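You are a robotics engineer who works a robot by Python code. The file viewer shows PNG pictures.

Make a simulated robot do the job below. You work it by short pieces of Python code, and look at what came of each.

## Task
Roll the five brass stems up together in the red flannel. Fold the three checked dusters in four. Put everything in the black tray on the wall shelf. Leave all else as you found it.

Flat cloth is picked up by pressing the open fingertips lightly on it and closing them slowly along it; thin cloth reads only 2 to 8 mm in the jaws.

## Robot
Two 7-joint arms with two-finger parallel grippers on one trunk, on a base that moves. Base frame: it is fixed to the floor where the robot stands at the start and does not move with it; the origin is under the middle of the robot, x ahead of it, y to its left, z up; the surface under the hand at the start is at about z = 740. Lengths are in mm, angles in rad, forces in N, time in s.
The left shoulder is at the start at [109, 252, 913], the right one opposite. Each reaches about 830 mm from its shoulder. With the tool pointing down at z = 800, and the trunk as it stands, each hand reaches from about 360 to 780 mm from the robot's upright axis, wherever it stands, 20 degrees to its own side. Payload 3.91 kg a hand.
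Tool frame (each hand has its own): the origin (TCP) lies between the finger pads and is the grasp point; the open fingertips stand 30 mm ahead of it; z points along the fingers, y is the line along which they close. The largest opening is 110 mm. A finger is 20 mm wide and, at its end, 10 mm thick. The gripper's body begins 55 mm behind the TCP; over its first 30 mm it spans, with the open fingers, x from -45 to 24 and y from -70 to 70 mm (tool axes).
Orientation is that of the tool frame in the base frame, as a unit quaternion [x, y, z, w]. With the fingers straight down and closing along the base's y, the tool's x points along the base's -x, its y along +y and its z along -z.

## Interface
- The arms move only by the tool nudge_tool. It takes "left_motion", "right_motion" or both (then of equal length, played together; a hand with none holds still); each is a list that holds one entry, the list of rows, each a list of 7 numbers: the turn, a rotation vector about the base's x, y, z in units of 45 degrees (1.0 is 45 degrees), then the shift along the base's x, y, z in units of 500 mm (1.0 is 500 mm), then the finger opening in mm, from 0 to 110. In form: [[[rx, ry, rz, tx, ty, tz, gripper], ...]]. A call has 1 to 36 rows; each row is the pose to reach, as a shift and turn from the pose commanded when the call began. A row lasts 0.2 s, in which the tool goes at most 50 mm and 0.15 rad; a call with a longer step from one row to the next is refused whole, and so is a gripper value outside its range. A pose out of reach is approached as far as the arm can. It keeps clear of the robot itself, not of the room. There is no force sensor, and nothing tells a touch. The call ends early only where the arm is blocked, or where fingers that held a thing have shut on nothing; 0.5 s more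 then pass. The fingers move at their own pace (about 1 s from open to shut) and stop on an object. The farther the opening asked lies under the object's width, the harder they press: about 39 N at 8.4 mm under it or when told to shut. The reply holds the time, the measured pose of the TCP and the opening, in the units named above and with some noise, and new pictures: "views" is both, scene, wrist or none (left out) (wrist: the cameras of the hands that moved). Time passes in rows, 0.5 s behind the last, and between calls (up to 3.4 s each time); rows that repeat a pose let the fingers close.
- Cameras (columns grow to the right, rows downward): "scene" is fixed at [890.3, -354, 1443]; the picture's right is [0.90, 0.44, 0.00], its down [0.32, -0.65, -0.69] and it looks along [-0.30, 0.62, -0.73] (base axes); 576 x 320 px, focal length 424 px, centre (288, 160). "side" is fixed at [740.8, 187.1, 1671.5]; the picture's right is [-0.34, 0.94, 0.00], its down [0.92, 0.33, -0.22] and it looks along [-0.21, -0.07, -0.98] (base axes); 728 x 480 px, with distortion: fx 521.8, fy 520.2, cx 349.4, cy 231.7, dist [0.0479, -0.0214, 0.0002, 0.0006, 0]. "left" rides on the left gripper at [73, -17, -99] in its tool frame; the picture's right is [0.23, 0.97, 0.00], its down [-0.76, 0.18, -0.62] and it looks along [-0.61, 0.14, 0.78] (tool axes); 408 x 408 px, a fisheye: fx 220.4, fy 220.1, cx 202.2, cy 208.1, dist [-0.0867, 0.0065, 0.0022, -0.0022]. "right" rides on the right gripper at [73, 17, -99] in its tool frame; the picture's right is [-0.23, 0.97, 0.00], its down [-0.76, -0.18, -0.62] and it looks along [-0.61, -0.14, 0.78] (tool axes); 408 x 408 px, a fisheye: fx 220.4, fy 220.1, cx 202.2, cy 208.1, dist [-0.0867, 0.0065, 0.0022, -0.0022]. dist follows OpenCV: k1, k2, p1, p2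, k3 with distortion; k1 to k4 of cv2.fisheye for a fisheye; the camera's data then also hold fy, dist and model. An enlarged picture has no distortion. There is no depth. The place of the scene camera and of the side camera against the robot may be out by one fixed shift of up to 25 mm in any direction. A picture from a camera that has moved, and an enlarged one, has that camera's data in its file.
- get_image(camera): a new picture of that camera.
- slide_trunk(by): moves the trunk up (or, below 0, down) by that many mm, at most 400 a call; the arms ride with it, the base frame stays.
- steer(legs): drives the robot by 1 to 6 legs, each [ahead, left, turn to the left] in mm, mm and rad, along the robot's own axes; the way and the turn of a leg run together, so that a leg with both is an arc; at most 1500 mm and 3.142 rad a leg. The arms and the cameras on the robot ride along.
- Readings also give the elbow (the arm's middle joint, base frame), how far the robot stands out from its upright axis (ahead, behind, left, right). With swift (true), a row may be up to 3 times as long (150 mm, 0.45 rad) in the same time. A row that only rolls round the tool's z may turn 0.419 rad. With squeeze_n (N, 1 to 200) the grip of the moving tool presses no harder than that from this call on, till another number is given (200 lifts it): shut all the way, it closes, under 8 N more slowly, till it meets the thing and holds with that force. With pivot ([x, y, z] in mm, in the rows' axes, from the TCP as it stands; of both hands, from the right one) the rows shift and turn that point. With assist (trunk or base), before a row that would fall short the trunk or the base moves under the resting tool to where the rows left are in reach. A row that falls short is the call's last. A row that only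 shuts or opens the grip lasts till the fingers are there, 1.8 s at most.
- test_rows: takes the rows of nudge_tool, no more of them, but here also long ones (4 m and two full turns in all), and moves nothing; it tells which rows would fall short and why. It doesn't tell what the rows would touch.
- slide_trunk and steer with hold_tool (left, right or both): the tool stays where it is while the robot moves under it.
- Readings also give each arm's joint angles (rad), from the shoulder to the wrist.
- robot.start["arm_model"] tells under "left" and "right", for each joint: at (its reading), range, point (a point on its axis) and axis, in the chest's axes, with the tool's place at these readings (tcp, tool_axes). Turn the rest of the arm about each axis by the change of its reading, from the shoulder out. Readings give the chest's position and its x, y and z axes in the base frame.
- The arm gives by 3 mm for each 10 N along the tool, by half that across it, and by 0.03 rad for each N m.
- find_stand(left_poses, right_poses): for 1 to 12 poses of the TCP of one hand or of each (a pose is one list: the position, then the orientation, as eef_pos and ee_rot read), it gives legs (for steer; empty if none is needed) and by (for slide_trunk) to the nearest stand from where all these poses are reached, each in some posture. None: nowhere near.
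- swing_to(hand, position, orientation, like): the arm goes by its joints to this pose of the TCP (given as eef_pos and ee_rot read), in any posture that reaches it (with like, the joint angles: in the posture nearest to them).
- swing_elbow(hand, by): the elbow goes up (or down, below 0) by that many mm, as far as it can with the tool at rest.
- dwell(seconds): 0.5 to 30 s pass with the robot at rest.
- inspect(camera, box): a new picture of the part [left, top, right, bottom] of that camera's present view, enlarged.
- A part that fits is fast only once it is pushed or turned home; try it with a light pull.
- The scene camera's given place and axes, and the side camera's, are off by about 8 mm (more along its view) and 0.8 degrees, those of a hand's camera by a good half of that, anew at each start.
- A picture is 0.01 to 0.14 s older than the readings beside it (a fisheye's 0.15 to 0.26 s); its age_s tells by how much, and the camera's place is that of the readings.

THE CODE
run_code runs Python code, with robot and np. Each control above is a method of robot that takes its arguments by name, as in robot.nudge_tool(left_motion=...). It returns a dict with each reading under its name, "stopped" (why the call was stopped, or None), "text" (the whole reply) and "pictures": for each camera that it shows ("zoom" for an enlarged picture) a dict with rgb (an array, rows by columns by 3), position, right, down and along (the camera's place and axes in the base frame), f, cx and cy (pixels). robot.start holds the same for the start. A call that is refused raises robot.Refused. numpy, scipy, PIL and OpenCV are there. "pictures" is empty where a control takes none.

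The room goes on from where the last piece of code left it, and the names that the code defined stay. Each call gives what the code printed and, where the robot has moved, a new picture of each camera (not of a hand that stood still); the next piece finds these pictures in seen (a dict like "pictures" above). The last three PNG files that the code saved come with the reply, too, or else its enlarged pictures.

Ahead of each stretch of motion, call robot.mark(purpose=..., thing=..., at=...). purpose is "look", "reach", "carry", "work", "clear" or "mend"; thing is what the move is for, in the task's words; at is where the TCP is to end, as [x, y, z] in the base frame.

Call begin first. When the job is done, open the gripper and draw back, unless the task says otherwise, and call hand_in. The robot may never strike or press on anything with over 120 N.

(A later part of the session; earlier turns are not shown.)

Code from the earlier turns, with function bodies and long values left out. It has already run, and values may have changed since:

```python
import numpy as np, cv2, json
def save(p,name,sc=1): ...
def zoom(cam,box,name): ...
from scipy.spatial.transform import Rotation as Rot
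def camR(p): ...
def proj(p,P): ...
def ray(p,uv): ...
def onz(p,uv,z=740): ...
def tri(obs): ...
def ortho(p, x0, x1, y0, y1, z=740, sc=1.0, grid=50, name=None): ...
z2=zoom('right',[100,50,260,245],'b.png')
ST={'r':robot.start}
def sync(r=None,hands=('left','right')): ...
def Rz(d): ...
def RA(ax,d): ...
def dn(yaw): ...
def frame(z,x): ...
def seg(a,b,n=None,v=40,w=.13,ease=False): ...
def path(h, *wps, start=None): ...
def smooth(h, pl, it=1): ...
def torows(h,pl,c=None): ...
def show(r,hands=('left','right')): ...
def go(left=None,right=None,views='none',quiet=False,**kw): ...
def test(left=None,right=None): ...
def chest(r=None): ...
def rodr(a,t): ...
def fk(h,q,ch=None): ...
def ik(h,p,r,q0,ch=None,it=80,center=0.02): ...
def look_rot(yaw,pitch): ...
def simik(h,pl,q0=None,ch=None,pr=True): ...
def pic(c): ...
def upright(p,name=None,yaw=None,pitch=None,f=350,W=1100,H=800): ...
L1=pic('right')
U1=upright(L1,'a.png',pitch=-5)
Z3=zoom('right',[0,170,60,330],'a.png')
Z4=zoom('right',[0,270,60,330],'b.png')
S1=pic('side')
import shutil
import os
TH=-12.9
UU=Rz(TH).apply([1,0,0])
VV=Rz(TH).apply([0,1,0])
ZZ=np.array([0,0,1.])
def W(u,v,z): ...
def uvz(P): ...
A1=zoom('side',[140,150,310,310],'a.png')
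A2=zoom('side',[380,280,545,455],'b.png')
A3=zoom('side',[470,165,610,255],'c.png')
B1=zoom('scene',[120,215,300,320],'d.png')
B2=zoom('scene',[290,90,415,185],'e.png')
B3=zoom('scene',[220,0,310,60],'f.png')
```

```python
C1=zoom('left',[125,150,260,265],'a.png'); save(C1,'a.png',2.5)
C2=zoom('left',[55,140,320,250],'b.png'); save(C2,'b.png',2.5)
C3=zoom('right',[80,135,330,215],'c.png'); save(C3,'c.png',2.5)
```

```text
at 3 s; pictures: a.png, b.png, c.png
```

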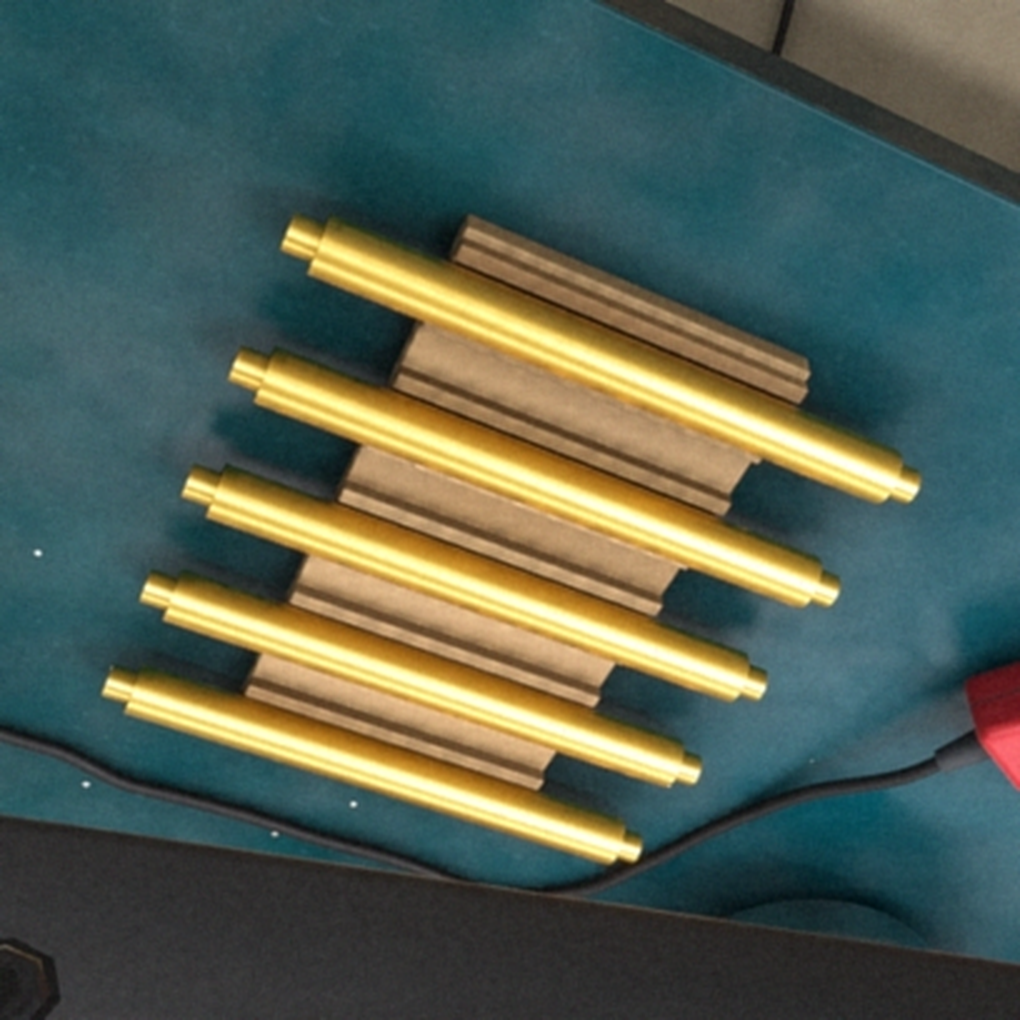

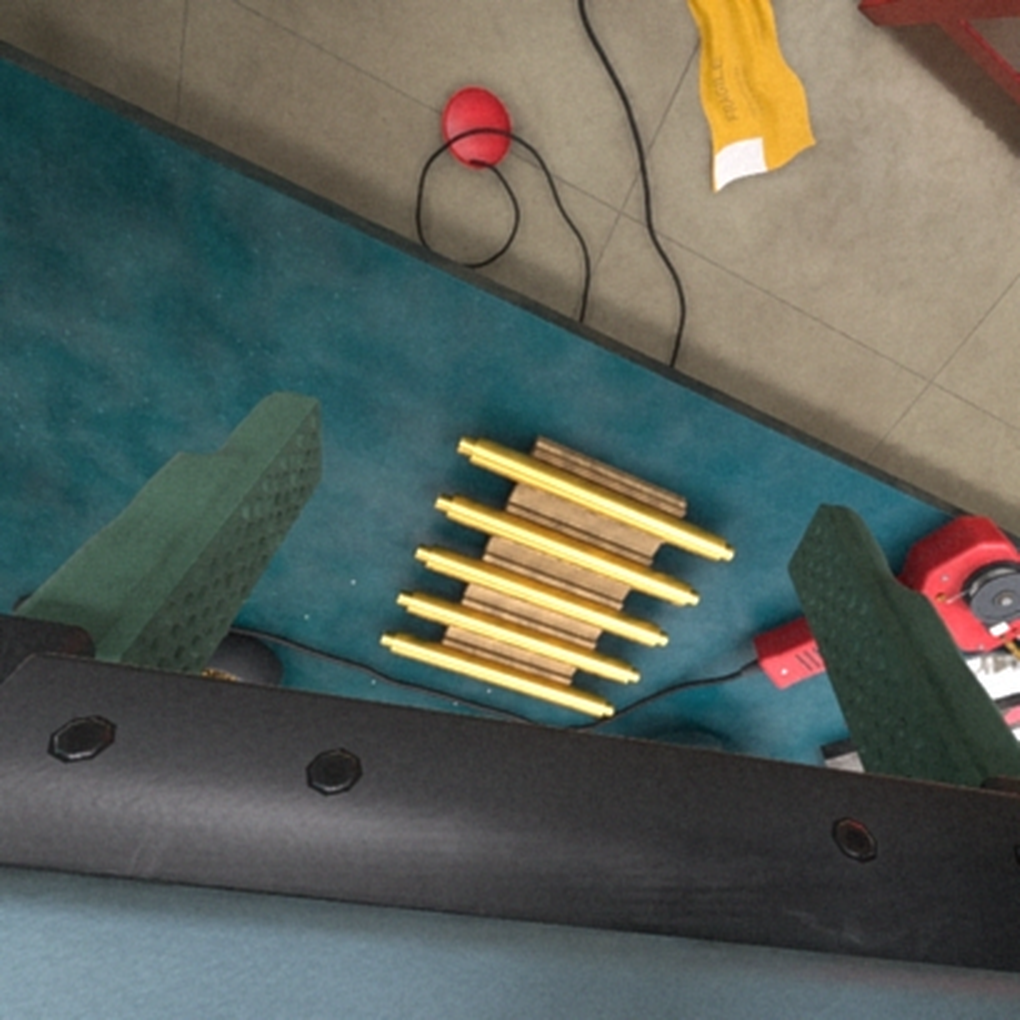

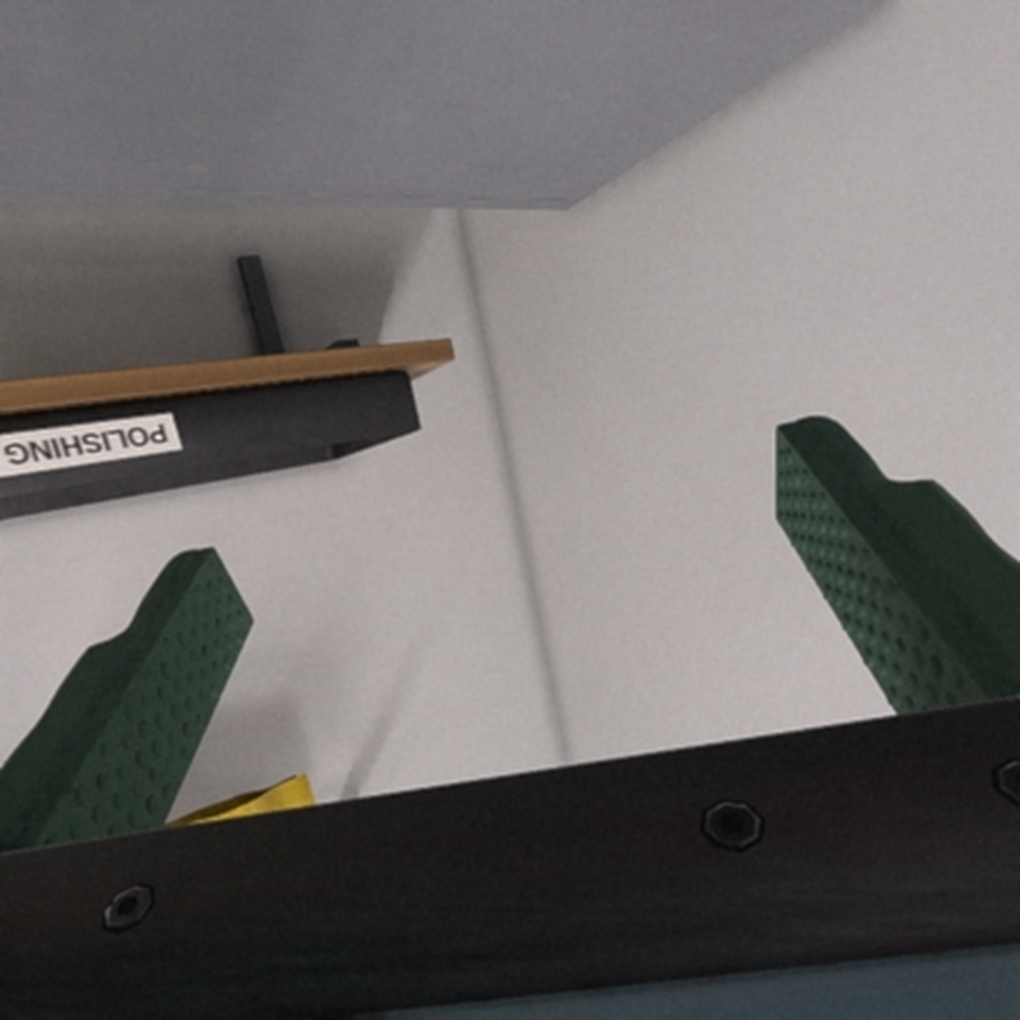

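```python
from scipy.optimize import least_squares
CAL={c:np.zeros(6) for c in ('side','scene','left','right')}
def cor(p,c,cal=None):
    v=(cal or CAL)[c]; R=camR(p); q=dict(p)
    q['position']=np.array(p['position'])+R.T@v[:3]
    R2=Rot.from_rotvec(v[3:]).as_matrix()@R
    q['right'],q['down'],q['along']=R2
    return q
OBS=[]; KNOWN={}; ONTAB=set()
def ob(c,p,sc,sig=1.0,**pts):
    for n,uv in pts.items(): OBS.append((c,{k:v for k,v in p.items() if k!='rgb'},(np.array(uv,float)+.5)/sc-.5,n,sig))
def tip(r,h,sx,sy,w=None):
    w=r[h+'_grip_width'] if w is None else w
    return np.array(r[h+'_eef_pos'])+Rot.from_quat(r[h+'_ee_rot']).apply([9.5*sx,sy*w/2,30])
for h in ('left','right'):
    for sx,a in ((1,'p'),(-1,'m')):
        for sy,b in ((1,'p'),(-1,'m')): KNOWN[h[0]+a+b]=tip(ST['r'],h,sx,sy)
ob('left',C2,2.5,lpm=(318,400),lmm=(321,472),lpp=(822,505),lmp=(789,568))
ob('right',C3,2.5,rpm=(213,547),rmm=(253,621),rpp=(777,426),rmp=(777,518))
ob('scene',B3,2,3,lpp=(658,268),lmp=(740,289),lmm=(470,555))
ob('side',A3,1.5,3,lmp=(693,592),lmm=(82,384))
def ends(a,b): return {**{f'a{i}':p for i,p in enumerate(a)},**{f'b{i}':p for i,p in enumerate(b)}}
ob('side',A2,1.5,**ends([(460,74),(411,158),(361,243),(310,329),(257,418)],[(832,301),(785,388),(736,477),(687,569),(636,661)]),s1=(220,318),s2=(181,564),s3=(357,551),s6=(274,600),s5=(321,647),s4=(394,616))
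ob('scene',B2,2,**ends([(221,334),(319,388),(420,443),(526,503),(636,563)],[]),s1=(507,618),s3=(797,518),s4=(872,494),s5=(914,564),s6=(860,602))
ob('left',C1,2.5,**ends([(286,233),(234,363),(186,482),(144,587),(107,682)],[(917,488),(836,593),(764,686),(698,772),(639,850)]),s1=(38,552),s2=(85,784),s3=(353,804),s6=(274,834))
ob('side',A1,1.5,2,f1=(565,56),f2=(209,464),f3=(866,193),f4=(511,685))
ob('scene',B1,2,2,f1=(97,422),f3=(428,64),f4=(1009,543))
ob('right',z2,2,2,f1=(217,252),f2=(302,743),f3=(657,182),f4=(590,763))
ONTAB|={'s1','s2','s3','s4','s5','s6','f1','f2'}
TZ=[740.,3.]
def BA(pr=True):
    cs=list(CAL); names=sorted({o[3] for o in OBS}-set(KNOWN))
    X0=[]
    for n in names:
        oo=[(cor(o[1],o[0]),o[2]) for o in OBS if o[3]==n]
        X0.append(tri(oo)[0] if len(oo)>1 else onz(*oo[0]))
    def res(x,det=False):
        cal={c:x[6*i:6*i+6]*[1,1,1,.001,.001,.001] for i,c in enumerate(cs)}
        X=dict(zip(names,x[25:].reshape(-1,3))); X.update(KNOWN); out=[]
        for c,p,uv,n,sig in OBS:
            q=cor(p,c,cal); d=np.linalg.norm(X[n]-q['position'])
            out+=list((proj(q,X[n])-uv)*d/p['f']/(.5*sig))
        if det: return X,cal,np.array(out).reshape(-1,2)
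        for c in cs:
            s=(8,.010) if c in('side','scene') else (3,.006)
            out+=list(cal[c][:3]/s[0])+list(cal[c][3:]/s[1])
        out+=[(X[n][2]-x[24]-(1.5 if n[0]=='f' else .5))/1. for n in ONTAB if n in X]+[(x[24]-TZ[0])/TZ[1]]
        return np.array(out)
    x0=np.r_[np.concatenate([CAL[c]/[1,1,1,.001,.001,.001] for c in cs]),TZ[0],np.ravel(X0)]
    s=least_squares(res,x0,loss='soft_l1',max_nfev=30)
    X,cal,e=res(s.x,True); CAL.update(cal)
    if pr:
        for c in cs: print(c,CAL[c][:3].round(1),np.degrees(CAL[c][3:]).round(2))
        print('table',s.x[24].round(1),'rms',np.sqrt((e**2).mean()).round(2),[(o[0],o[3],np.round(v,1)) for o,v in zip(OBS,e) if np.linalg.norm(v)>2.5])
    return X
X=BA()
for n in sorted(X): print(n,uvz(X[n]).round(1))
```

```text
side [-16.3 -16.3  -3.9] [ 0.09 -0.06  0.26]
scene [-3.9  3.1  7.3] [-0.02  0.15  0.74]
left [ 0.7 -3.9  0.9] [-0.35 -1.05 -0.18]
right [ 3.1 -0.7  3.6] [0.41 0.21 0.09]
table 740.6 rms 6.29 [('left', 'lmm', array([-1.2,  3.3])), ('left', 's3', array([-38. , -32.3])), ('left', 's6', array([-45.7, -21. ]))]
a0 [517.1 416.2 757.6]
a1 [558.5 416.8 757.2]
a2 [600.  417.1 758. ]
a3 [641.7 417.5 757.6]
a4 [683.5 417.9 758. ]
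b0 [514.8 594.4 761.4]
b1 [556.2 594.5 761.7]
b2 [597.8 594.8 760.8]
b3 [639.8 595.4 760.4]
b4 [681.5 595.5 760.3]
f1 [509.  -47.9 741.7]
f2 [730.3 -67.3 741.6]
f3 [490.6  93.9 745.9]
f4 [736.5  90.2 749.4]
lmm [421.2 381.3 966.4]
lmp [397.5 488.9 966.4]
lpm [402.7 377.2 966.4]
lpp [378.9 484.8 966.4]
rmm [ 748.6 -376.3 1036.3]
rmp [ 831.9 -304.3 1036.2]
rpm [ 743.5 -370.4 1019. ]
rpp [ 826.8 -298.4 1018.8]
s1 [657.7 385.7 740.8]
s2 [750.4 424.  740.9]
s3 [706.9 483.1 741.6]
s4 [720.3 508.7 741.2]
s5 [746.7 489.6 741.5]
s6 [741.5 464.3 741.7]
at 3 s; pictures: none, as the robot has not moved
```

```python
OBS[:]=[(c,p,uv,{'s3':'s4','s6':'s5'}.get(n,n) if c=='left' else n,s) for c,p,uv,n,s in OBS]
ob('scene',B2,2,2,b0=(514,82),b1=(610,126),b2=(707,173),b3=(807,222),b4=(911,270))
X=BA()
for n in sorted(X):
    if n not in KNOWN: print(n,uvz(X[n]).round(1))
def T(*o):
    x,e=tri([(cor(p,c),(np.array(uv,float)+.5)/sc-.5) for c,p,sc,uv in o]); print(uvz(x).round(1),e); return x
T(('side',A1,1.5,(495,242)),('scene',B1,2,(362,490)),('right',z2,2,(343,515)))
T(('side',A1,1.5,(495,242)),('scene',B1,2,(362,490)))
T(('side',A1,1.5,(610,335)),('scene',B1,2,(540,367)))
def orthoR(p,u0,u1,v0,v1,z=741,sc=2.0,grid=20,name=None):
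    us=np.arange(u1,u0,-1/sc); vs=np.arange(v1,v0,-1/sc)
    A,B=np.meshgrid(us,vs,indexing='ij')
    uv=proj(p,A[...,None]*UU+B[...,None]*VV+z*ZZ).astype(np.float32)
    im=cv2.remap(p['rgb'],uv[...,0],uv[...,1],cv2.INTER_CUBIC)
    if grid:
        ov=im.copy(); gu=range(int(np.ceil(u0/grid)*grid),int(u1)+1,grid); gv=range(int(np.ceil(v0/grid)*grid),int(v1)+1,grid)
        for x in gu: r=int(round((u1-x)*sc)); cv2.line(ov,(0,r),(im.shape[1],r),(255,255,255),1)
        for y in gv: c=int(round((v1-y)*sc)); cv2.line(ov,(c,0),(c,im.shape[0]),(255,255,255),1)
        im=cv2.addWeighted(im,.85,ov,.15,0)
        for x in gu: cv2.putText(im,str(x),(2,int((u1-x)*sc)+4),0,.4,(255,255,0),1)
        for y in gv: cv2.putText(im,str(y),(int((v1-y)*sc)-10,12),0,.4,(0,255,255),1)
    if name: save(im,name)
    return im
a=orthoR(cor(A1,'side'),470,760,-90,120,z=755,sc=2.5); b=orthoR(cor(z2,'right'),470,760,-90,120,z=755,sc=2.5); c=orthoR(cor(B1,'scene'),470,760,-90,120,z=755,sc=2.5)
save(np.hstack([a,b,c]),'a.png')
```

```text
side [-19.6 -12.5   2.3] [-0.31 -0.25  0.07]
scene [-3.2 10.5 14.1] [-0.58  0.36  0.39]
left [ 2.9 -2.7  0.9] [-0.68 -0.32  0.27]
right [ 3.7 -0.1  3.5] [0.14 0.41 0.01]
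table 744.1 rms 0.48 []
a0 [516.  413.1 761.3]
a1 [557.  413.5 760.8]
a2 [598.2 413.5 761.5]
a3 [639.6 413.7 761. ]
a4 [681. 414. 761.]
b0 [514.3 590.2 761. ]
b1 [555.5 590.2 761.3]
b2 [596.8 590.3 760.7]
b3 [638.4 590.6 760.5]
b4 [679.6 590.5 760.8]
f1 [507.3 -46.3 745.5]
f2 [725.3 -66.1 745.2]
f3 [489.9  93.6 750.9]
f4 [732.6  89.4 751.9]
s1 [655.5 382.1 744.6]
s2 [747.  419.8 744.7]
s3 [704.1 477.8 744.8]
s4 [717.5 503.2 744.6]
s5 [743.5 484.3 744.7]
s6 [738.3 458.9 744.8]
[590.1 -16.2 762.5] [1.4, 1.3, 0.9]
[591.2 -16.1 765. ] [0.9, 0.9]
[596.9  42.3 756.4] [0.8, 0.8]
at 3 s; pictures: a.png
```

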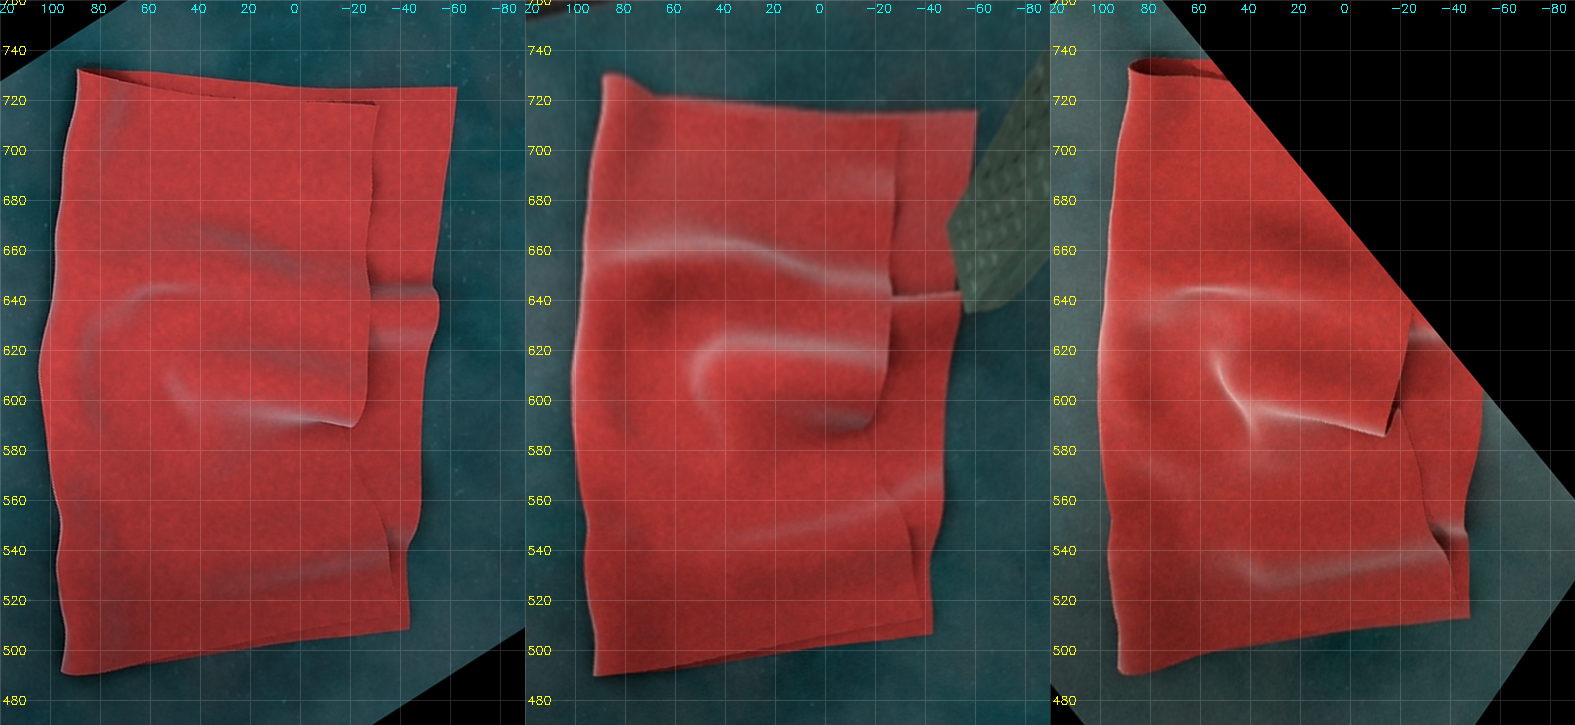

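```python
def chest_at(u,v,head,dz=0):
    cp,C=np.array([93.3,0,926.+dz]),chest(robot.start)[1]
    R=Rz(head).as_matrix(); return W(u,v,0)+R@cp,R@C
def RR(yaw,tv=0,tu=0):
    # room yaw; tv: tips swing toward +U; tu: tips swing toward +V
    return RA(UU,tu)*RA(-VV,tv)*dn(TH+yaw)
def chain(h,ch,q,poses,head=TH):
    # follow poses from q
    x,R,_,_=fk(h,q,ch); cur=[x,Rot.from_matrix(R),0]
    for n,p,r in poses:
        pl=seg(cur,[p,r,0]); Q,w=simik(h,pl,q,ch,pr=False); q=Q[-1]; cur=[p,r,0]
        print('  ',h,n,round(w),q.round(2))
    return q
for u,v in [(70,110),(100,120)]:
    ch=chest_at(u,v,TH); print(u,v)
    for yw in (-90,90):
        print(' yaw',yw)
        chain('left',ch,np.array(ST['r']['left_joint angles']),[('mid',W(600,200,850),RR(yw/2)),('ridge',W(600,0,780),RR(yw)),('end',W(600,260,800),RR(yw,0,-60)),('stem0',W(515,502,785),RR(yw)),('stem4',W(680,502,785),RR(yw)),('put',W(570,85,780),RR(yw)),('near',W(500,160,775),RR(yw)),('far',W(725,160,775),RR(yw)),('back20',W(600,160,775),RR(yw,-25)),('fwd70',W(540,160,790),RR(yw,70))])
    for yw in (90,):
        chain('right',ch,np.array(robot.start['right_joint angles']),[('mid',W(600,0,850),RR(yw/2)),('ridge',W(600,0,780),RR(yw)),('end',W(600,230,800),RR(yw,0,-20)),('near',W(500,10,775),RR(yw)),('far',W(725,10,775),RR(yw)),('back20',W(600,10,775),RR(yw,-25)),('fwd70',W(540,10,790),RR(yw,70))])
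```

```text
70 110
 yaw -90
   left mid 0 [ 2.5   0.45 -1.47  1.69 -1.35  1.73 -2.66]
   left ridge 98 [ 2.36 -0.04 -1.5   1.54 -1.6   1.63 -3.  ]
   left end 134 [ 2.94  0.75 -2.57  1.83 -2.86 -0.68 -1.99]
   left stem0 342 [ 2.97  1.01 -2.21  2.51 -1.66  1.44 -3.  ]
   left stem4 304 [ 2.97  0.88 -2.57  2.14 -2.01  1.03 -3.  ]
   left put 278 [ 2.34  0.17 -1.48  1.8  -1.55  1.71 -3.  ]
   left near 55 [ 2.34  0.39 -1.46  2.11 -1.48  1.71 -3.  ]
   left far 207 [ 2.59  0.28 -1.9   1.69 -1.6   1.28 -3.  ]
   left back20 206 [ 2.09  0.29 -1.18  1.69 -1.31  2.01 -3.  ]
   left fwd70 132 [ 2.71  0.11 -2.11  2.44 -2.52  1.83 -2.29]
 yaw 90
   left mid 0 [ 2.56  0.45 -1.56  1.69 -1.3   1.67 -1.1 ]
   left ridge 0 [ 2.45 -0.12 -1.62  1.22 -1.38  1.56 -0.23]
   left end 0 [ 1.85  0.99 -1.08  1.88 -0.98  1.02 -0.91]
   left stem0 0 [ 2.14  1.37 -1.21  2.11 -1.48  1.77 -0.83]
   left stem4 0 [ 2.28  0.94 -1.39  1.42 -1.6   1.75 -1.09]
   left put 0 [ 2.42  0.17 -1.57  1.63 -1.43  1.59 -0.1 ]
   left near 0 [ 2.43  0.41 -1.56  2.05 -1.42  1.57  0.07]
   left far 0 [ 2.39  0.15 -1.61  1.04 -1.46  1.61 -0.67]
   left back20 0 [ 2.37  0.25 -1.62  1.32 -1.09  1.78 -0.46]
   left fwd70 0 [ 2.59  0.17 -2.03  2.44 -2.59  1.91  0.73]
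   right mid 0 [ 2.5   0.51 -1.48  1.72  1.8  -1.73  0.46]
   right ridge 0 [ 2.38  0.53 -1.53  1.79  1.68 -1.64 -0.3 ]
   right end 70 [ 2.58 -0.4  -1.78  1.02  1.87 -1.83 -0.3 ]
   right near 0 [ 2.43  0.57 -1.56  2.14  1.73 -1.58  0.  ]
   right far 0 [ 2.37  0.28 -1.56  1.15  1.63 -1.64 -0.7 ]
   right back20 0 [ 2.34  0.38 -1.56  1.42  2.   -1.83 -0.48]
   right fwd70 35 [ 2.3   0.4  -1.85  2.51  0.29 -1.98  0.37]
100 120
 yaw -90
   left mid 0 [ 2.5   0.45 -1.46  1.8  -1.33  1.73 -2.55]
   left ridge 74 [ 2.4  -0.07 -1.54  1.56 -1.52  1.6  -3.  ]
   left end 118 [ 2.97  0.78 -2.57  1.96 -2.86 -0.58 -2.01]
   left stem0 280 [ 2.68  1.07 -1.85  2.51 -1.49  1.69 -3.  ]
   left stem4 287 [ 2.97  0.79 -2.56  2.15 -1.89  1.07 -3.  ]
   left put 262 [ 2.33  0.14 -1.46  1.83 -1.53  1.73 -3.  ]
   left near 36 [ 2.36  0.38 -1.49  2.13 -1.44  1.63 -2.96]
   left far 183 [ 2.52  0.29 -1.78  1.72 -1.59  1.4  -3.  ]
   left back20 178 [ 2.07  0.27 -1.18  1.73 -1.3   2.01 -3.  ]
   left fwd70 104 [ 2.74  0.   -2.08  2.47 -2.42  1.9  -2.18]
 yaw 90
   left mid 0 [ 2.57  0.46 -1.54  1.8  -1.28  1.66 -1.  ]
   left ridge 0 [ 2.46 -0.13 -1.62  1.32 -1.38  1.55 -0.13]
   left end 0 [ 1.83  1.03 -1.08  2.01 -1.02  0.96 -0.84]
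   left stem0 0 [ 2.09  1.43 -1.16  2.22 -1.45  1.77 -0.77]
   left stem4 0 [ 2.25  1.01 -1.34  1.58 -1.59  1.77 -1.  ]
   left put 0 [ 2.42  0.15 -1.56  1.71 -1.42  1.58 -0.01]
   left near 0 [ 2.43  0.38 -1.55  2.13 -1.41  1.56  0.18]
   left far 0 [ 2.4   0.19 -1.6   1.21 -1.46  1.6  -0.55]
   left back20 0 [ 2.37  0.27 -1.6   1.45 -1.07  1.74 -0.35]
   left fwd70 0 [ 2.66  0.05 -2.04  2.47 -2.47  1.96  0.88]
   right mid 0 [ 2.5   0.57 -1.46  1.86  1.82 -1.73  0.54]
   right ridge 0 [ 2.38  0.59 -1.52  1.92  1.69 -1.64 -0.23]
   right end 0 [ 2.52 -0.32 -1.67  1.06  1.78 -1.87 -0.22]
   right near 0 [ 2.42  0.61 -1.54  2.26  1.74 -1.58  0.08]
   right far 0 [ 2.37  0.38 -1.55  1.35  1.64 -1.64 -0.6 ]
   right back20 0 [ 2.34  0.46 -1.55  1.58  2.03 -1.8  -0.4 ]
   right fwd70 50 [ 2.67  0.16 -2.15  2.51  0.6  -1.91  0.86]
at 3 s; pictures: none, as the robot has not moved
```

```python
def base_now():
    x,y,a=ST['r']['robot x, y, heading']; return np.array([x,y]),a
def leg_to(xy,head,frm=None):
    p,a=frm or base_now(); th=(np.radians(head)-a+np.pi)%(2*np.pi)-np.pi
    d=np.array([[np.cos(a),np.sin(a)],[-np.sin(a),np.cos(a)]])@(np.array(xy[:2])-p)
    if abs(th)>1e-4:
        Vm=np.array([[np.sin(th),-(1-np.cos(th))],[1-np.cos(th),np.sin(th)]])/th; d=np.linalg.solve(Vm,d)
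    return [float(d[0]),float(d[1]),float(th)]
def steer(legs,**kw):
    r=robot.steer(legs=legs,**kw); ST['r']=r; sync(r); x,y,a=r['robot x, y, heading']
    print('base',uvz([x,y,0]).round(1),'room head',round(np.degrees(a)-TH,1),'stopped',r['stopped'],r['stands out']); 
    for h in ('left','right'): print(h,uvz(r[h+'_eef_pos']).round(1),r[h+'_grip_width'])
    return r
lg=leg_to(W(85,115,0),TH); print(lg)
robot.mark(purpose='reach',thing='red flannel',at=W(600,0,790).round().tolist())
r=steer([lg]); print(r['text'])
L2=pic('right'); U2=upright(L2,'a.png',yaw=-95,pitch=0)
Z5=zoom('right',[0,170,60,330],'b.png'); upright(Z5,'b.png',yaw=-110,pitch=10,f=400)
Z6=zoom('right',[0,100,250,220],'c.png'); save(Z6,'c.png',2.5)
```

```text
[95.71489829653913, 103.73139861704777, -0.2211474735072687]
base [ 83.  111.6   0. ] room head 0.5 stopped None [750.0, 320.0, 580.0, 540.0]
left [567.7 448.2 996.3] 110.1
right [ 766.3 -363.4 1039.8] 110.1
time_s: 5.1
left_eef_pos: [653.4, 310.2, 996.3]
left_ee_rot: [0.113, 0.994, 0.0, 0.001]
left_grip_width: 110.1
left_joint angles: [2.946, 0.969, -1.63, 1.676, -1.117, 2.009, -2.351]
left_elbow: [487.0, 528.1, 1044.0]
right_eef_pos: [665.8, -525.3, 1039.8]
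right_ee_rot: [0.507, 0.668, -0.33, 0.433]
right_grip_width: 110.1
right_joint angles: [2.754, 0.785, -1.705, 1.358, 0.674, -1.77, 1.36]
right_elbow: [335.0, -438.2, 1027.0]
trunk travel left (down, up): [-174.0, 340.0]
robot x, y, heading: [105.8, 90.3, -0.217]
stands out: [750.0, 320.0, 580.0, 540.0]
chest position: [197.2, 70.4, 926.0]
chest axes: [[0.7424, -0.1649, -0.6493], [0.2168, 0.9762, -0.0002], [0.6339, -0.1406, 0.7605]]
at 5 s; pictures: scene, right, left, side, a.png, b.png, c.png
```

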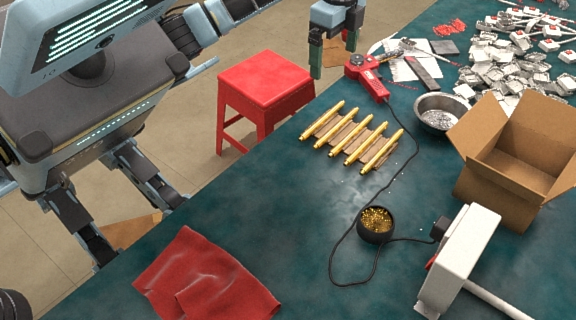

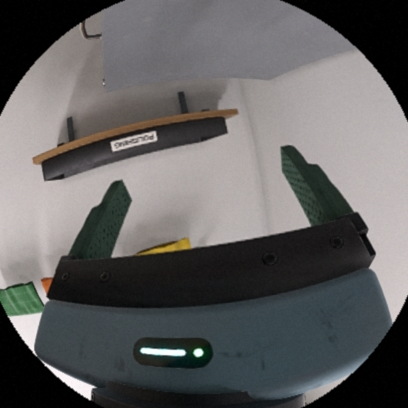

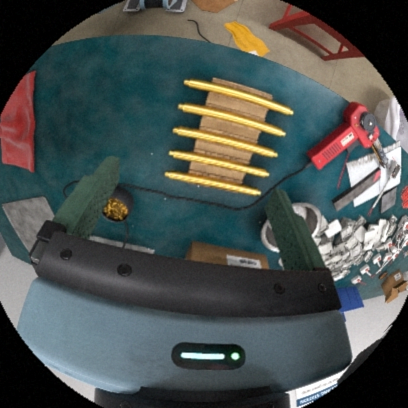

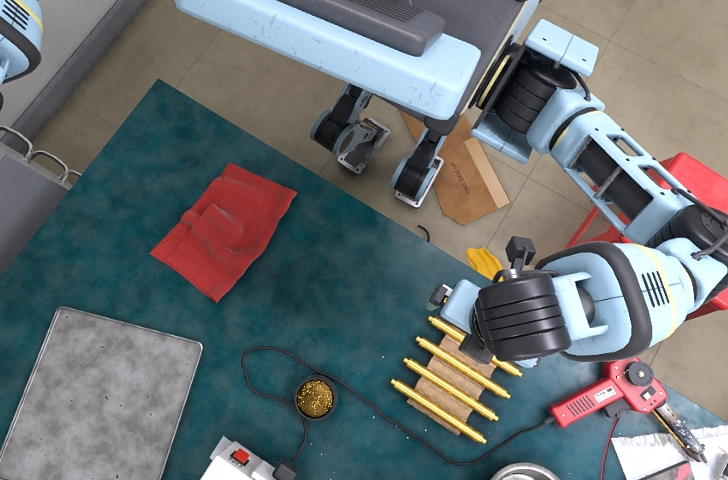

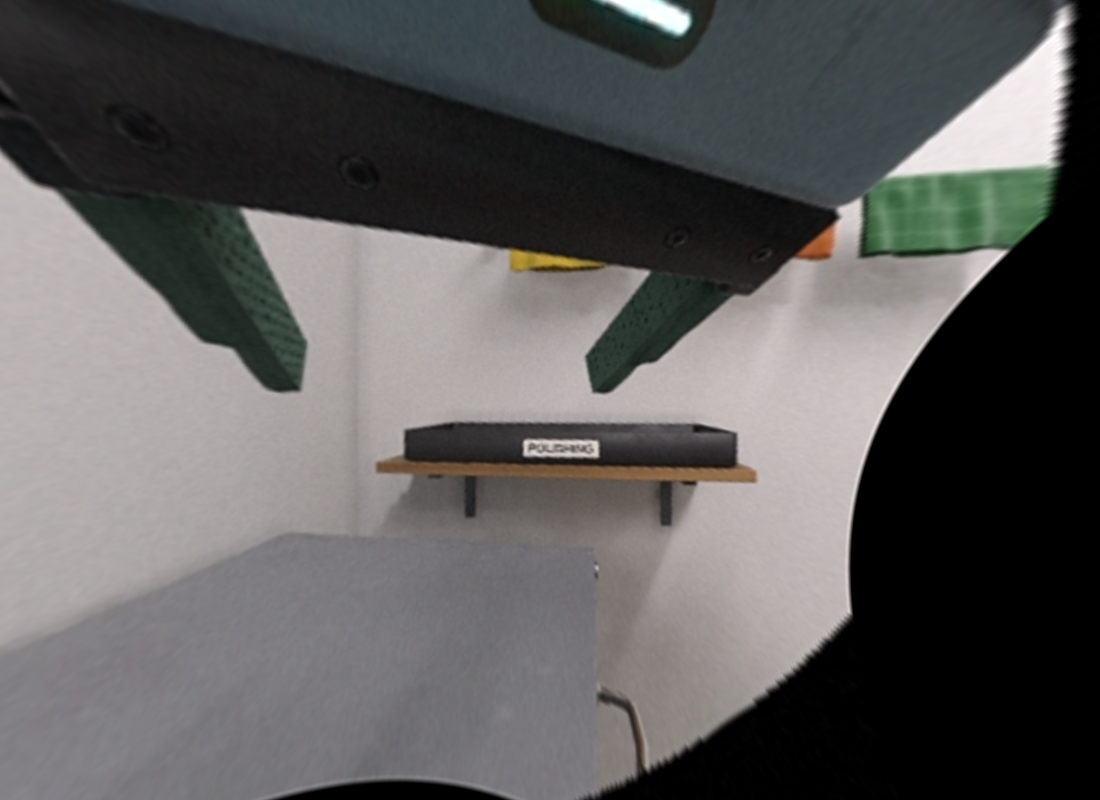

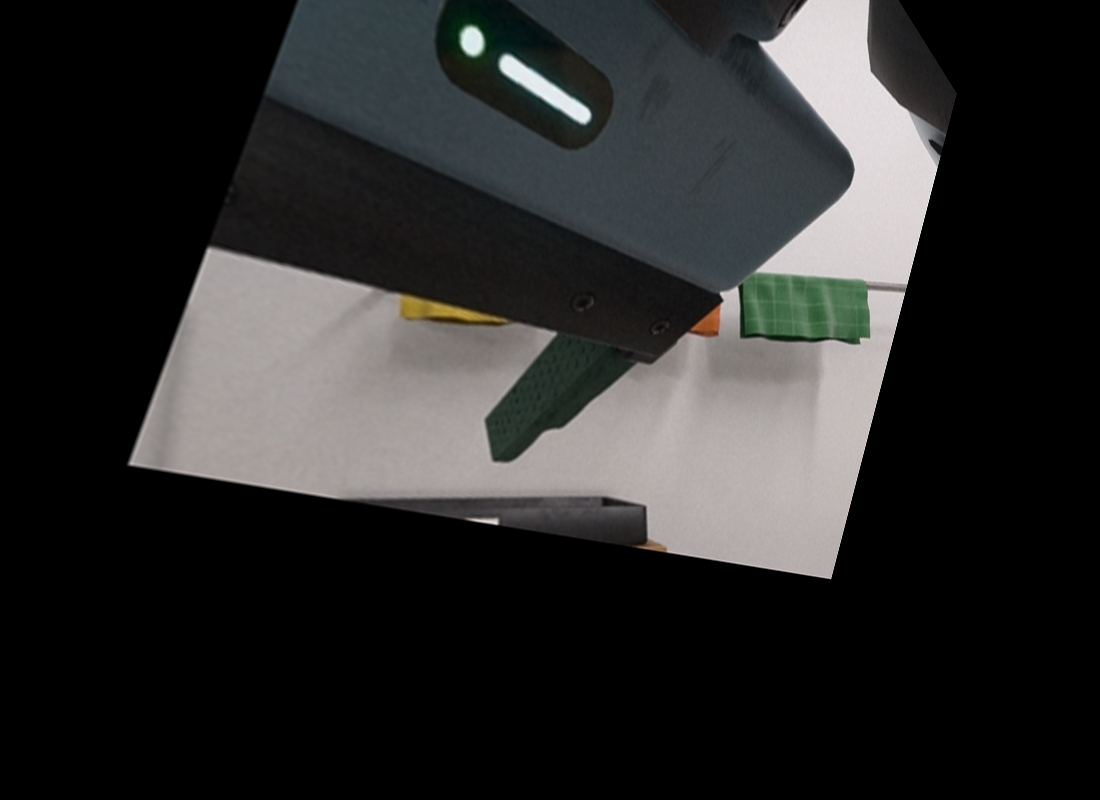

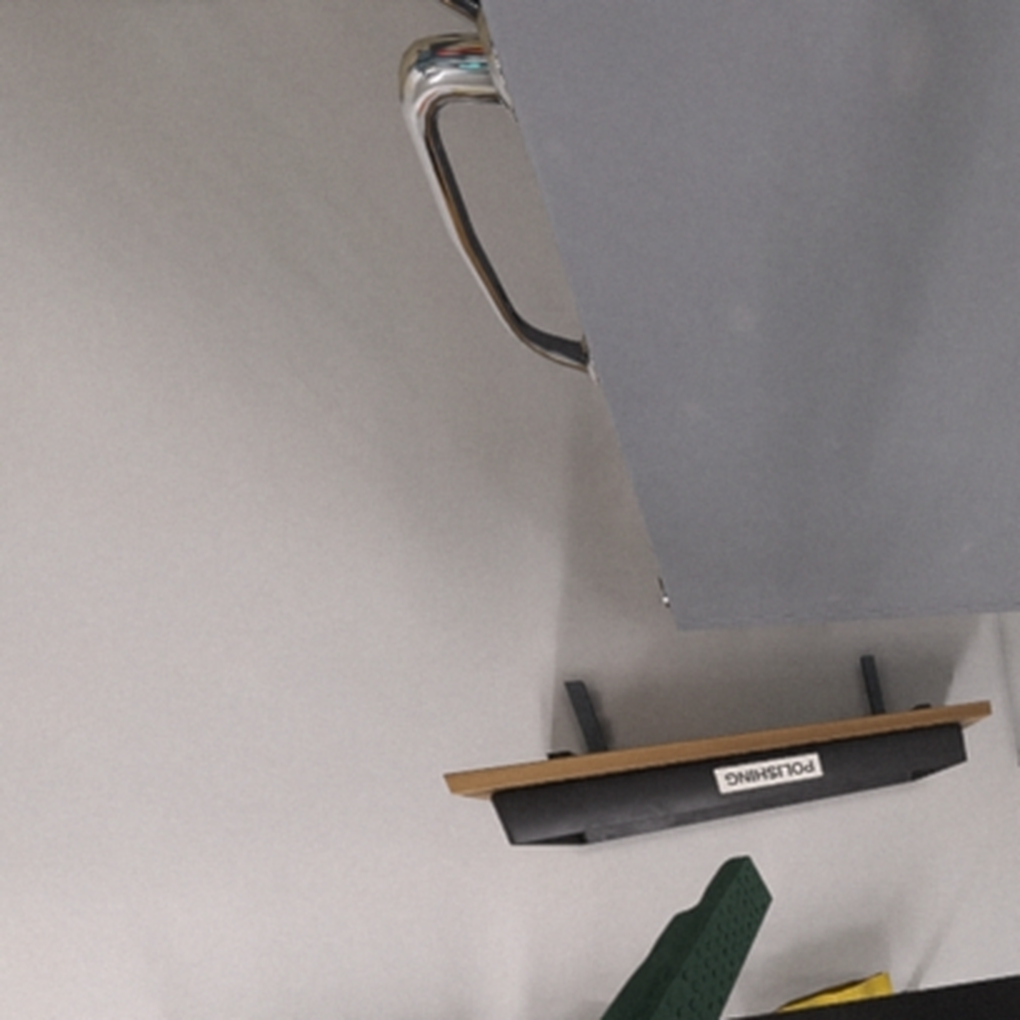

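```python
V1=upright(cor(L1,'right'),yaw=np.degrees(np.arctan2(L1['along'][1],L1['along'][0])),pitch=-5)
def back(Uq,p,uv): return proj(p,np.array(Uq['position'])+1000*ray(Uq,uv))
def T2(n,a,b,Ua=U1,Ub=U2,pa=L1,pb=L2):
    x,e=tri([(cor(pa,'right'),back(Ua,pa,a)),(cor(pb,'right'),back(Ub,pb,b))]); print(n,uvz(x).round(),e); return x
for n,a,b in [('shelfL',(542,420),(377,461)),('shelfR',(988,462),(756,470)),('trayFL',(564,394),(405,430)),('trayFR',(961,412),(737,433)),('trayBL',(604,390),(452,424)),('trayBR',(897,401),(696,425)),('trayFRb',(957,452),(736,466)),('yel',(665,236),(511,270)),('cabFR',(741,522),(594,549)),('cabBR',(484,471),(294,533)),('bracketR',(845,516),(667,525))]: T2(n,a,b)
U3=upright(Z3,yaw=-100,pitch=10,f=400);U5=upright(Z5,yaw=-110,pitch=10,f=400)
for n,a,b in [('or',(782,330),(718,336)),('gBL',(808,332),(744,338)),('gTL',(805,261),(740,275))]: T2(n,a,b,U3,U5,Z3,Z5)
C4=zoom('left',[150,65,305,215],'a.png'); save(C4,'a.png',2.5)
B4=zoom('scene',[290,15,380,95],'b.png'); save(B4,'b.png',2)
R_B4=ST['r']
```

```text
shelfL [1021. -692.  933.] [0.2, 0.2]
shelfR [ 508. -771.  917.] [0.4, 0.4]
trayFL [ 876. -511.  992.] [0.2, 0.2]
trayFR [ 522. -799.  966.] [0.1, 0.1]
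trayBL [ 893. -644.  988.] [1.4, 1.4]
trayBR [ 554. -894.  971.] [0.4, 0.4]
trayFRb [ 517. -814.  917.] [1.5, 1.5]
yel [ 902. -968. 1287.] [1.1, 1.1]
cabFR [ 730. -712.  821.] [0.1, 0.1]
cabBR [1250. -800.  785.] [0.6, 0.6]
bracketR [ 589. -969.  768.] [0.4, 0.4]
or [ 299. -959. 1277.] [0.3, 0.3]
gBL [ 319. -849. 1234.] [0.1, 0.1]
gTL [ 249. -947. 1406.] [3.4, 3.4]
at 5 s; pictures: a.png, b.png
```

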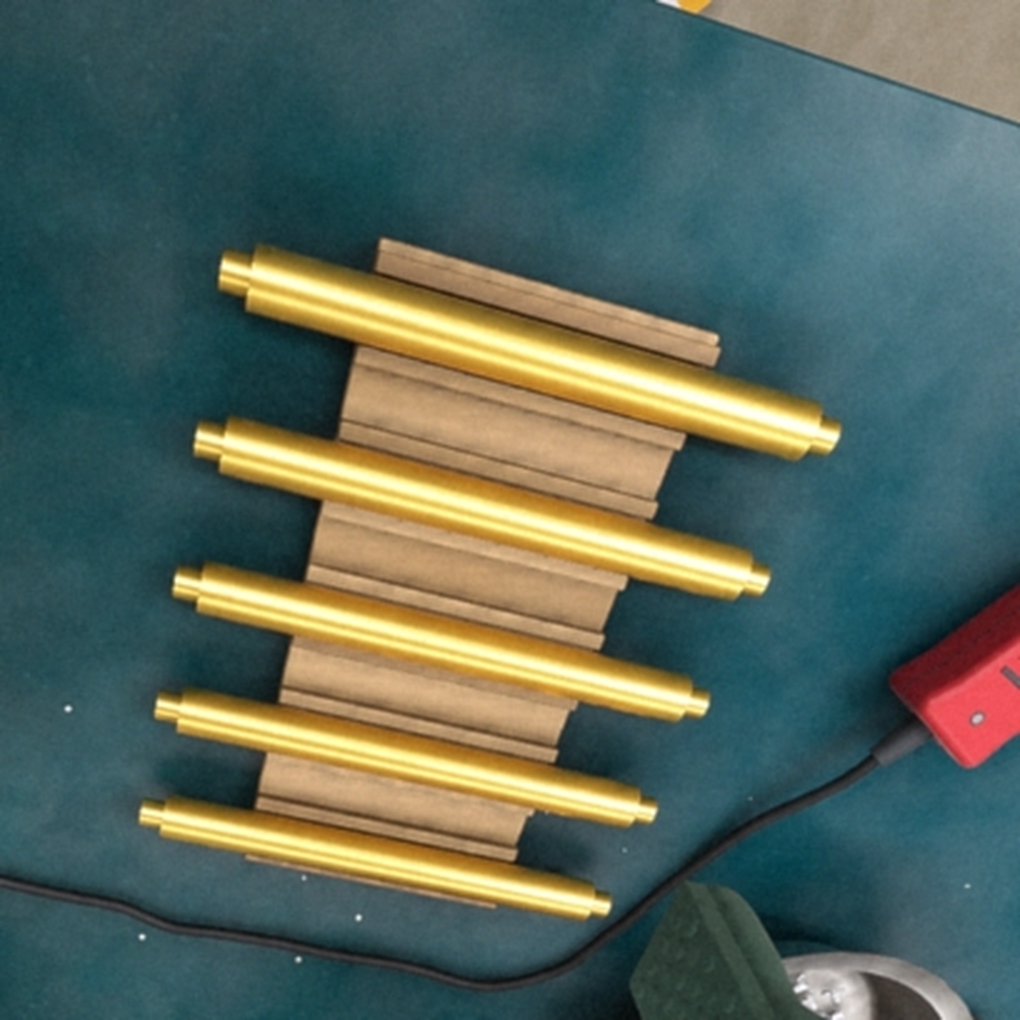

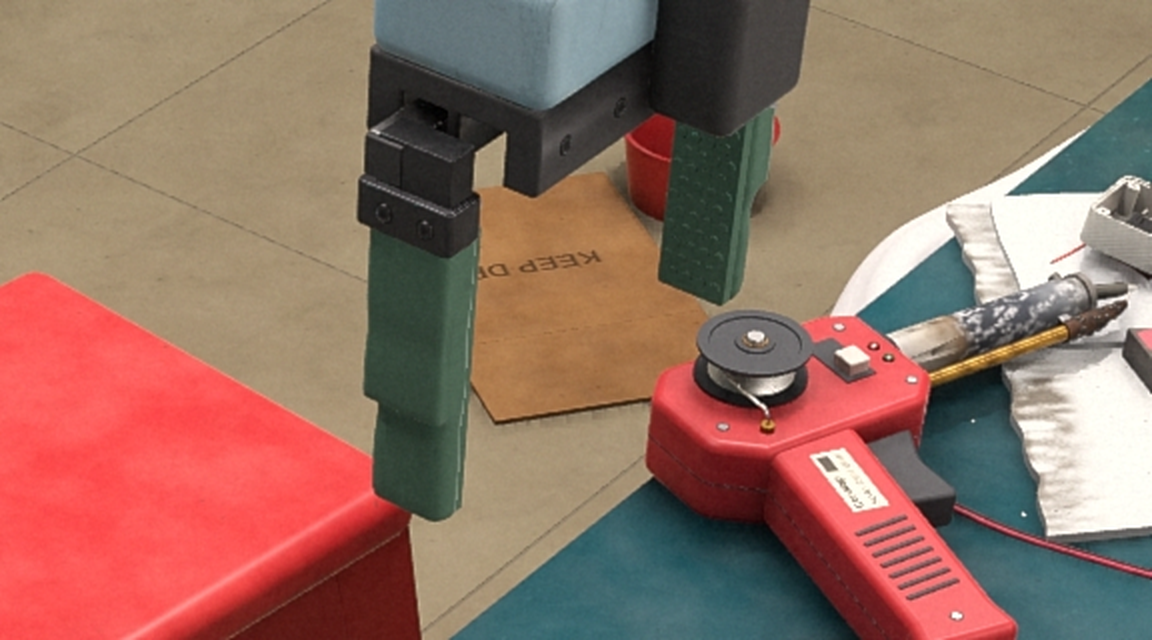

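```python
for sx,a in ((1,'p'),(-1,'m')):
    for sy,b in ((1,'p'),(-1,'m')): KNOWN['l2'+a+b]=tip(R_B4,'left',sx,sy)
print([ (proj(cor(C4,'left'),X[n])*2.5+.75).round() for n in ['a0','a4','b0','b4','s1']],[(proj(cor(B4,'scene'),KNOWN[n])*2+.5).round() for n in ['l2pp','l2mp']])
ob('left',C4,2.5,**ends([(221,270),(195,440),(174,583),(156,706),(140,812)],[(839,439),(768,581),(708,705),(656,812),(609,905)]),s1=(67,708),s2=(141,937),s3=(304,877),s4=(358,917),s5=(298,959))
ob('scene',B4,2,3,l2pp=(659,282),l2mp=(721,305))
X=BA()
for n in ['a0','a4','b0','b4','s1','f1','f4']: print(n,uvz(X[n]).round(1))
T(('side',A1,1.5,(495,242)),('scene',B1,2,(362,490)),('right',z2,2,(343,515)))
plL=smooth('left',path('left',(W(590,200,900),RR(50),70),(W(600,0,850),RR(90),46)),2)
plR=smooth('right',path('right',(W(690,-230,980),look_rot(-35,42),110),(W(560,-230,900),RR(40),80)),2)
test(left=plL,right=plR)
```

```text
[array([221., 251.]), array([141., 804.]), array([841., 421.]), array([610., 898.]), array([ 65., 698.])] [array([669., 283.]), array([732., 309.])]
side [-21.  -21.2  -5.2] [ 0.33 -0.16 -0.22]
scene [-7.4  7.5  3.1] [-0.15 -0.03  0.4 ]
left [ 3.7 -3.2 -1. ] [-0.47 -0.14  0.45]
right [ 7.9 -1.1  4.2] [0.48 1.85 0.4 ]
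table 741.6 rms 0.71 [('left', 'a1', array([0.1, 2.6]))]
a0 [519.9 412.8 758.3]
a4 [686.4 413.4 759.1]
b0 [518.3 593.6 756. ]
b4 [685.6 593.2 757.3]
s1 [660.7 381.4 742.2]
f1 [508.  -51.  742.2]
f4 [736.8  85.2 749.1]
[592.1 -20.8 759.3] [1.7, 0.7, 1.2]
Traceback (most recent call last):
  File "code21", line 12, in <module>
    test(left=plL,right=plR)
    ~~~~^^^^^^^^^^^^^^^^^^^^
  File "code7", line 65, in test
    r=robot.test_rows(**a); print(r['text']); return r
Refused: give rows for one hand, or as many for the one as for the other
at 5 s; pictures: none, as the robot has not moved
```

```python
for i,(c,p,uv,n,s) in enumerate(OBS):
    if c in('left','right'): p['stand']=1 if np.allclose(p['position'],C4['position']) else 0
KST={n:(1 if n.startswith('l2') else 0) for n in KNOWN}
SOFF={0:np.zeros(3)}
def soff(P,o,vec=False):
    R=Rz(np.degrees(o[2])); c=np.array([500.,0,0])
    return R.apply(P) if vec else R.apply(np.array(P)-c)+c+[o[0],o[1],0]
def BA(pr=True):
    cs=list(CAL); names=sorted({o[3] for o in OBS}-set(KNOWN)); sk=list(SOFF); N0=25+3*len(sk)
    X0=[]
    for n in names:
        oo=[(cor(o[1],o[0]),o[2]) for o in OBS if o[3]==n]
        X0.append(tri(oo)[0] if len(oo)>1 else onz(*oo[0]))
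    groups={}
    for i,o in enumerate(OBS): groups.setdefault((o[0],tuple(np.round(o[1]['position'],1)),o[1]['f'],o[1]['cx']),[]).append(i)
    def res(x,det=False):
        cal={c:x[6*i:6*i+6]*[1,1,1,.001,.001,.001] for i,c in enumerate(cs)}
        so={k:x[25+3*i:28+3*i]*[1,1,.001] for i,k in enumerate(sk)}
        X=dict(zip(names,x[N0:].reshape(-1,3))); X.update({n:(soff(P,so[KST[n]]) if KST[n] in so else P) for n,P in KNOWN.items()})
        E=np.zeros((len(OBS),2))
        for ids in groups.values():
            c,p=OBS[ids[0]][:2]; q=cor(p,c,cal)
            if p.get('stand') in so:
                o=so[p['stand']]; q['position']=soff(q['position'],o)
                q['right'],q['down'],q['along']=soff(np.array([q['right'],q['down'],q['along']]),o,True)
            P=np.array([X[OBS[i][3]] for i in ids]); d=np.linalg.norm(P-q['position'],axis=1)
            E[ids]=(proj(q,P)-np.array([OBS[i][2] for i in ids]))*(d/p['f']/(.5*np.array([OBS[i][4] for i in ids])))[:,None]
        if det: return X,cal,E,so
        out=list(E.ravel())
        for c in cs:
            s=(12,.010) if c in('side','scene') else (3,.006)
            out+=list(cal[c][:3]/s[0])+list(cal[c][3:]/s[1])
        for k in sk: out+=list(so[k]/[5,5,.005])
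        out+=[(X[n][2]-x[24]-(1.5 if n[0]=='f' else .5))/1. for n in ONTAB if n in X]+[(x[24]-TZ[0])/TZ[1]]
        return np.array(out)
    x0=np.r_[np.concatenate([CAL[c]/[1,1,1,.001,.001,.001] for c in cs]),TZ[0],np.concatenate([SOFF[k]/[1,1,.001] for k in sk]),np.ravel(X0)]
    s=least_squares(res,x0,loss='soft_l1',max_nfev=30)
    X,cal,e,so=res(s.x,True); CAL.update(cal); SOFF.update(so)
    if pr:
        for c in cs: print(c,CAL[c][:3].round(1),np.degrees(CAL[c][3:]).round(2))
        print('stands',{k:v.round(4) for k,v in so.items()})
        print('table',s.x[24].round(1),'rms',np.sqrt((e**2).mean()).round(2),[(o[0],o[3],np.round(v,1)) for o,v in zip(OBS,e) if np.linalg.norm(v)>2.5])
    return X
X=BA()
for n in ['a0','a4','b0','b4','s1','f1','f4']: print(n,uvz(X[n]).round(1))
T(('side',A1,1.5,(495,242)),('scene',B1,2,(362,490)))
def test(left=None,right=None):
    a={}; n=min(36,max(len(p) for p in (left,right) if p)); N=max(len(p) for p in (left,right) if p)
    for h,p in (('left',left),('right',right)):
        if p:
            p=list(p)+[p[-1]]*(N-len(p))
            p=[p[int(round(i))] for i in np.linspace(0,N-1,n)]
            a[h+'_motion']=torows(h,p)
    r=robot.test_rows(**a); print(N,'rows:',r['text']); return r
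test(left=plL,right=plR)
```

```text
side [-23.3 -10.4   1.8] [-0.22 -0.41  0.07]
scene [-3.2 12.3 14.1] [-0.63  0.15  0.43]
left [ 3.  -3.   0.5] [-0.57 -0.3   0.24]
right [ 3.5 -0.1  3.5] [ 0.13  0.33 -0.03]
stands {0: array([ 3.7834e+00, -6.3000e-03,  4.0000e-04])}
table 744.6 rms 0.54 []
a0 [519.9 413.9 761.7]
a4 [684.5 414.5 761.7]
b0 [518.3 591.4 761.5]
b4 [683.3 591.5 761.3]
s1 [659.1 382.9 745.1]
f1 [511.  -44.9 746. ]
f4 [735.8  90.3 752.4]
[594.6 -14.8 765.1] [0.8, 0.8]
17 rows: every row is in reach
at 5 s; pictures: scene, side
```

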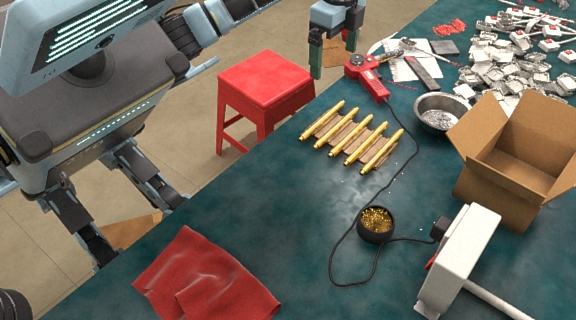

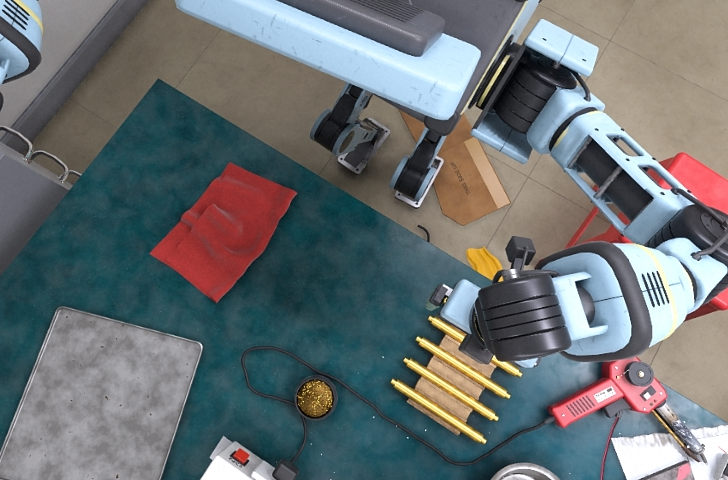

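```python
robot.mark(purpose='reach',thing='red flannel',at=W(604,2,815).round().tolist())
plL=smooth('left',path('left',(W(590,190,900),RR(50),70),(W(604,2,815),RR(90),46)),2)
plR=smooth('right',path('right',(W(690,-260,980),look_rot(-35,42),110),(W(600,-240,880),RR(70),70)),2)
r=go(left=plL,right=plR)
C5=zoom('left',[110,90,300,280],'a.png'); save(C5,'a.png',2.5)
B5=zoom('scene',[130,190,300,320],'b.png'); save(B5,'b.png',2); R_B5=ST['r']
```

```text
left [ 589.1 -132.6  815.2] err [-0.1  0.3  0.2] 0.003 grip 45.9 q [2.618, -0.138, -1.738, 1.223, -1.176, 1.494, -0.262]
right [ 531.2 -367.7  879.9] err [-0.1  0.2 -0.1] 0.006 grip 69.9 q [2.56, 1.084, -1.459, 1.794, 1.787, -1.887, -0.459]
t 9.8 stopped None chest [197.3, 70.5, 926.3]
at 10 s; pictures: scene, right, left, side, a.png, b.png
```

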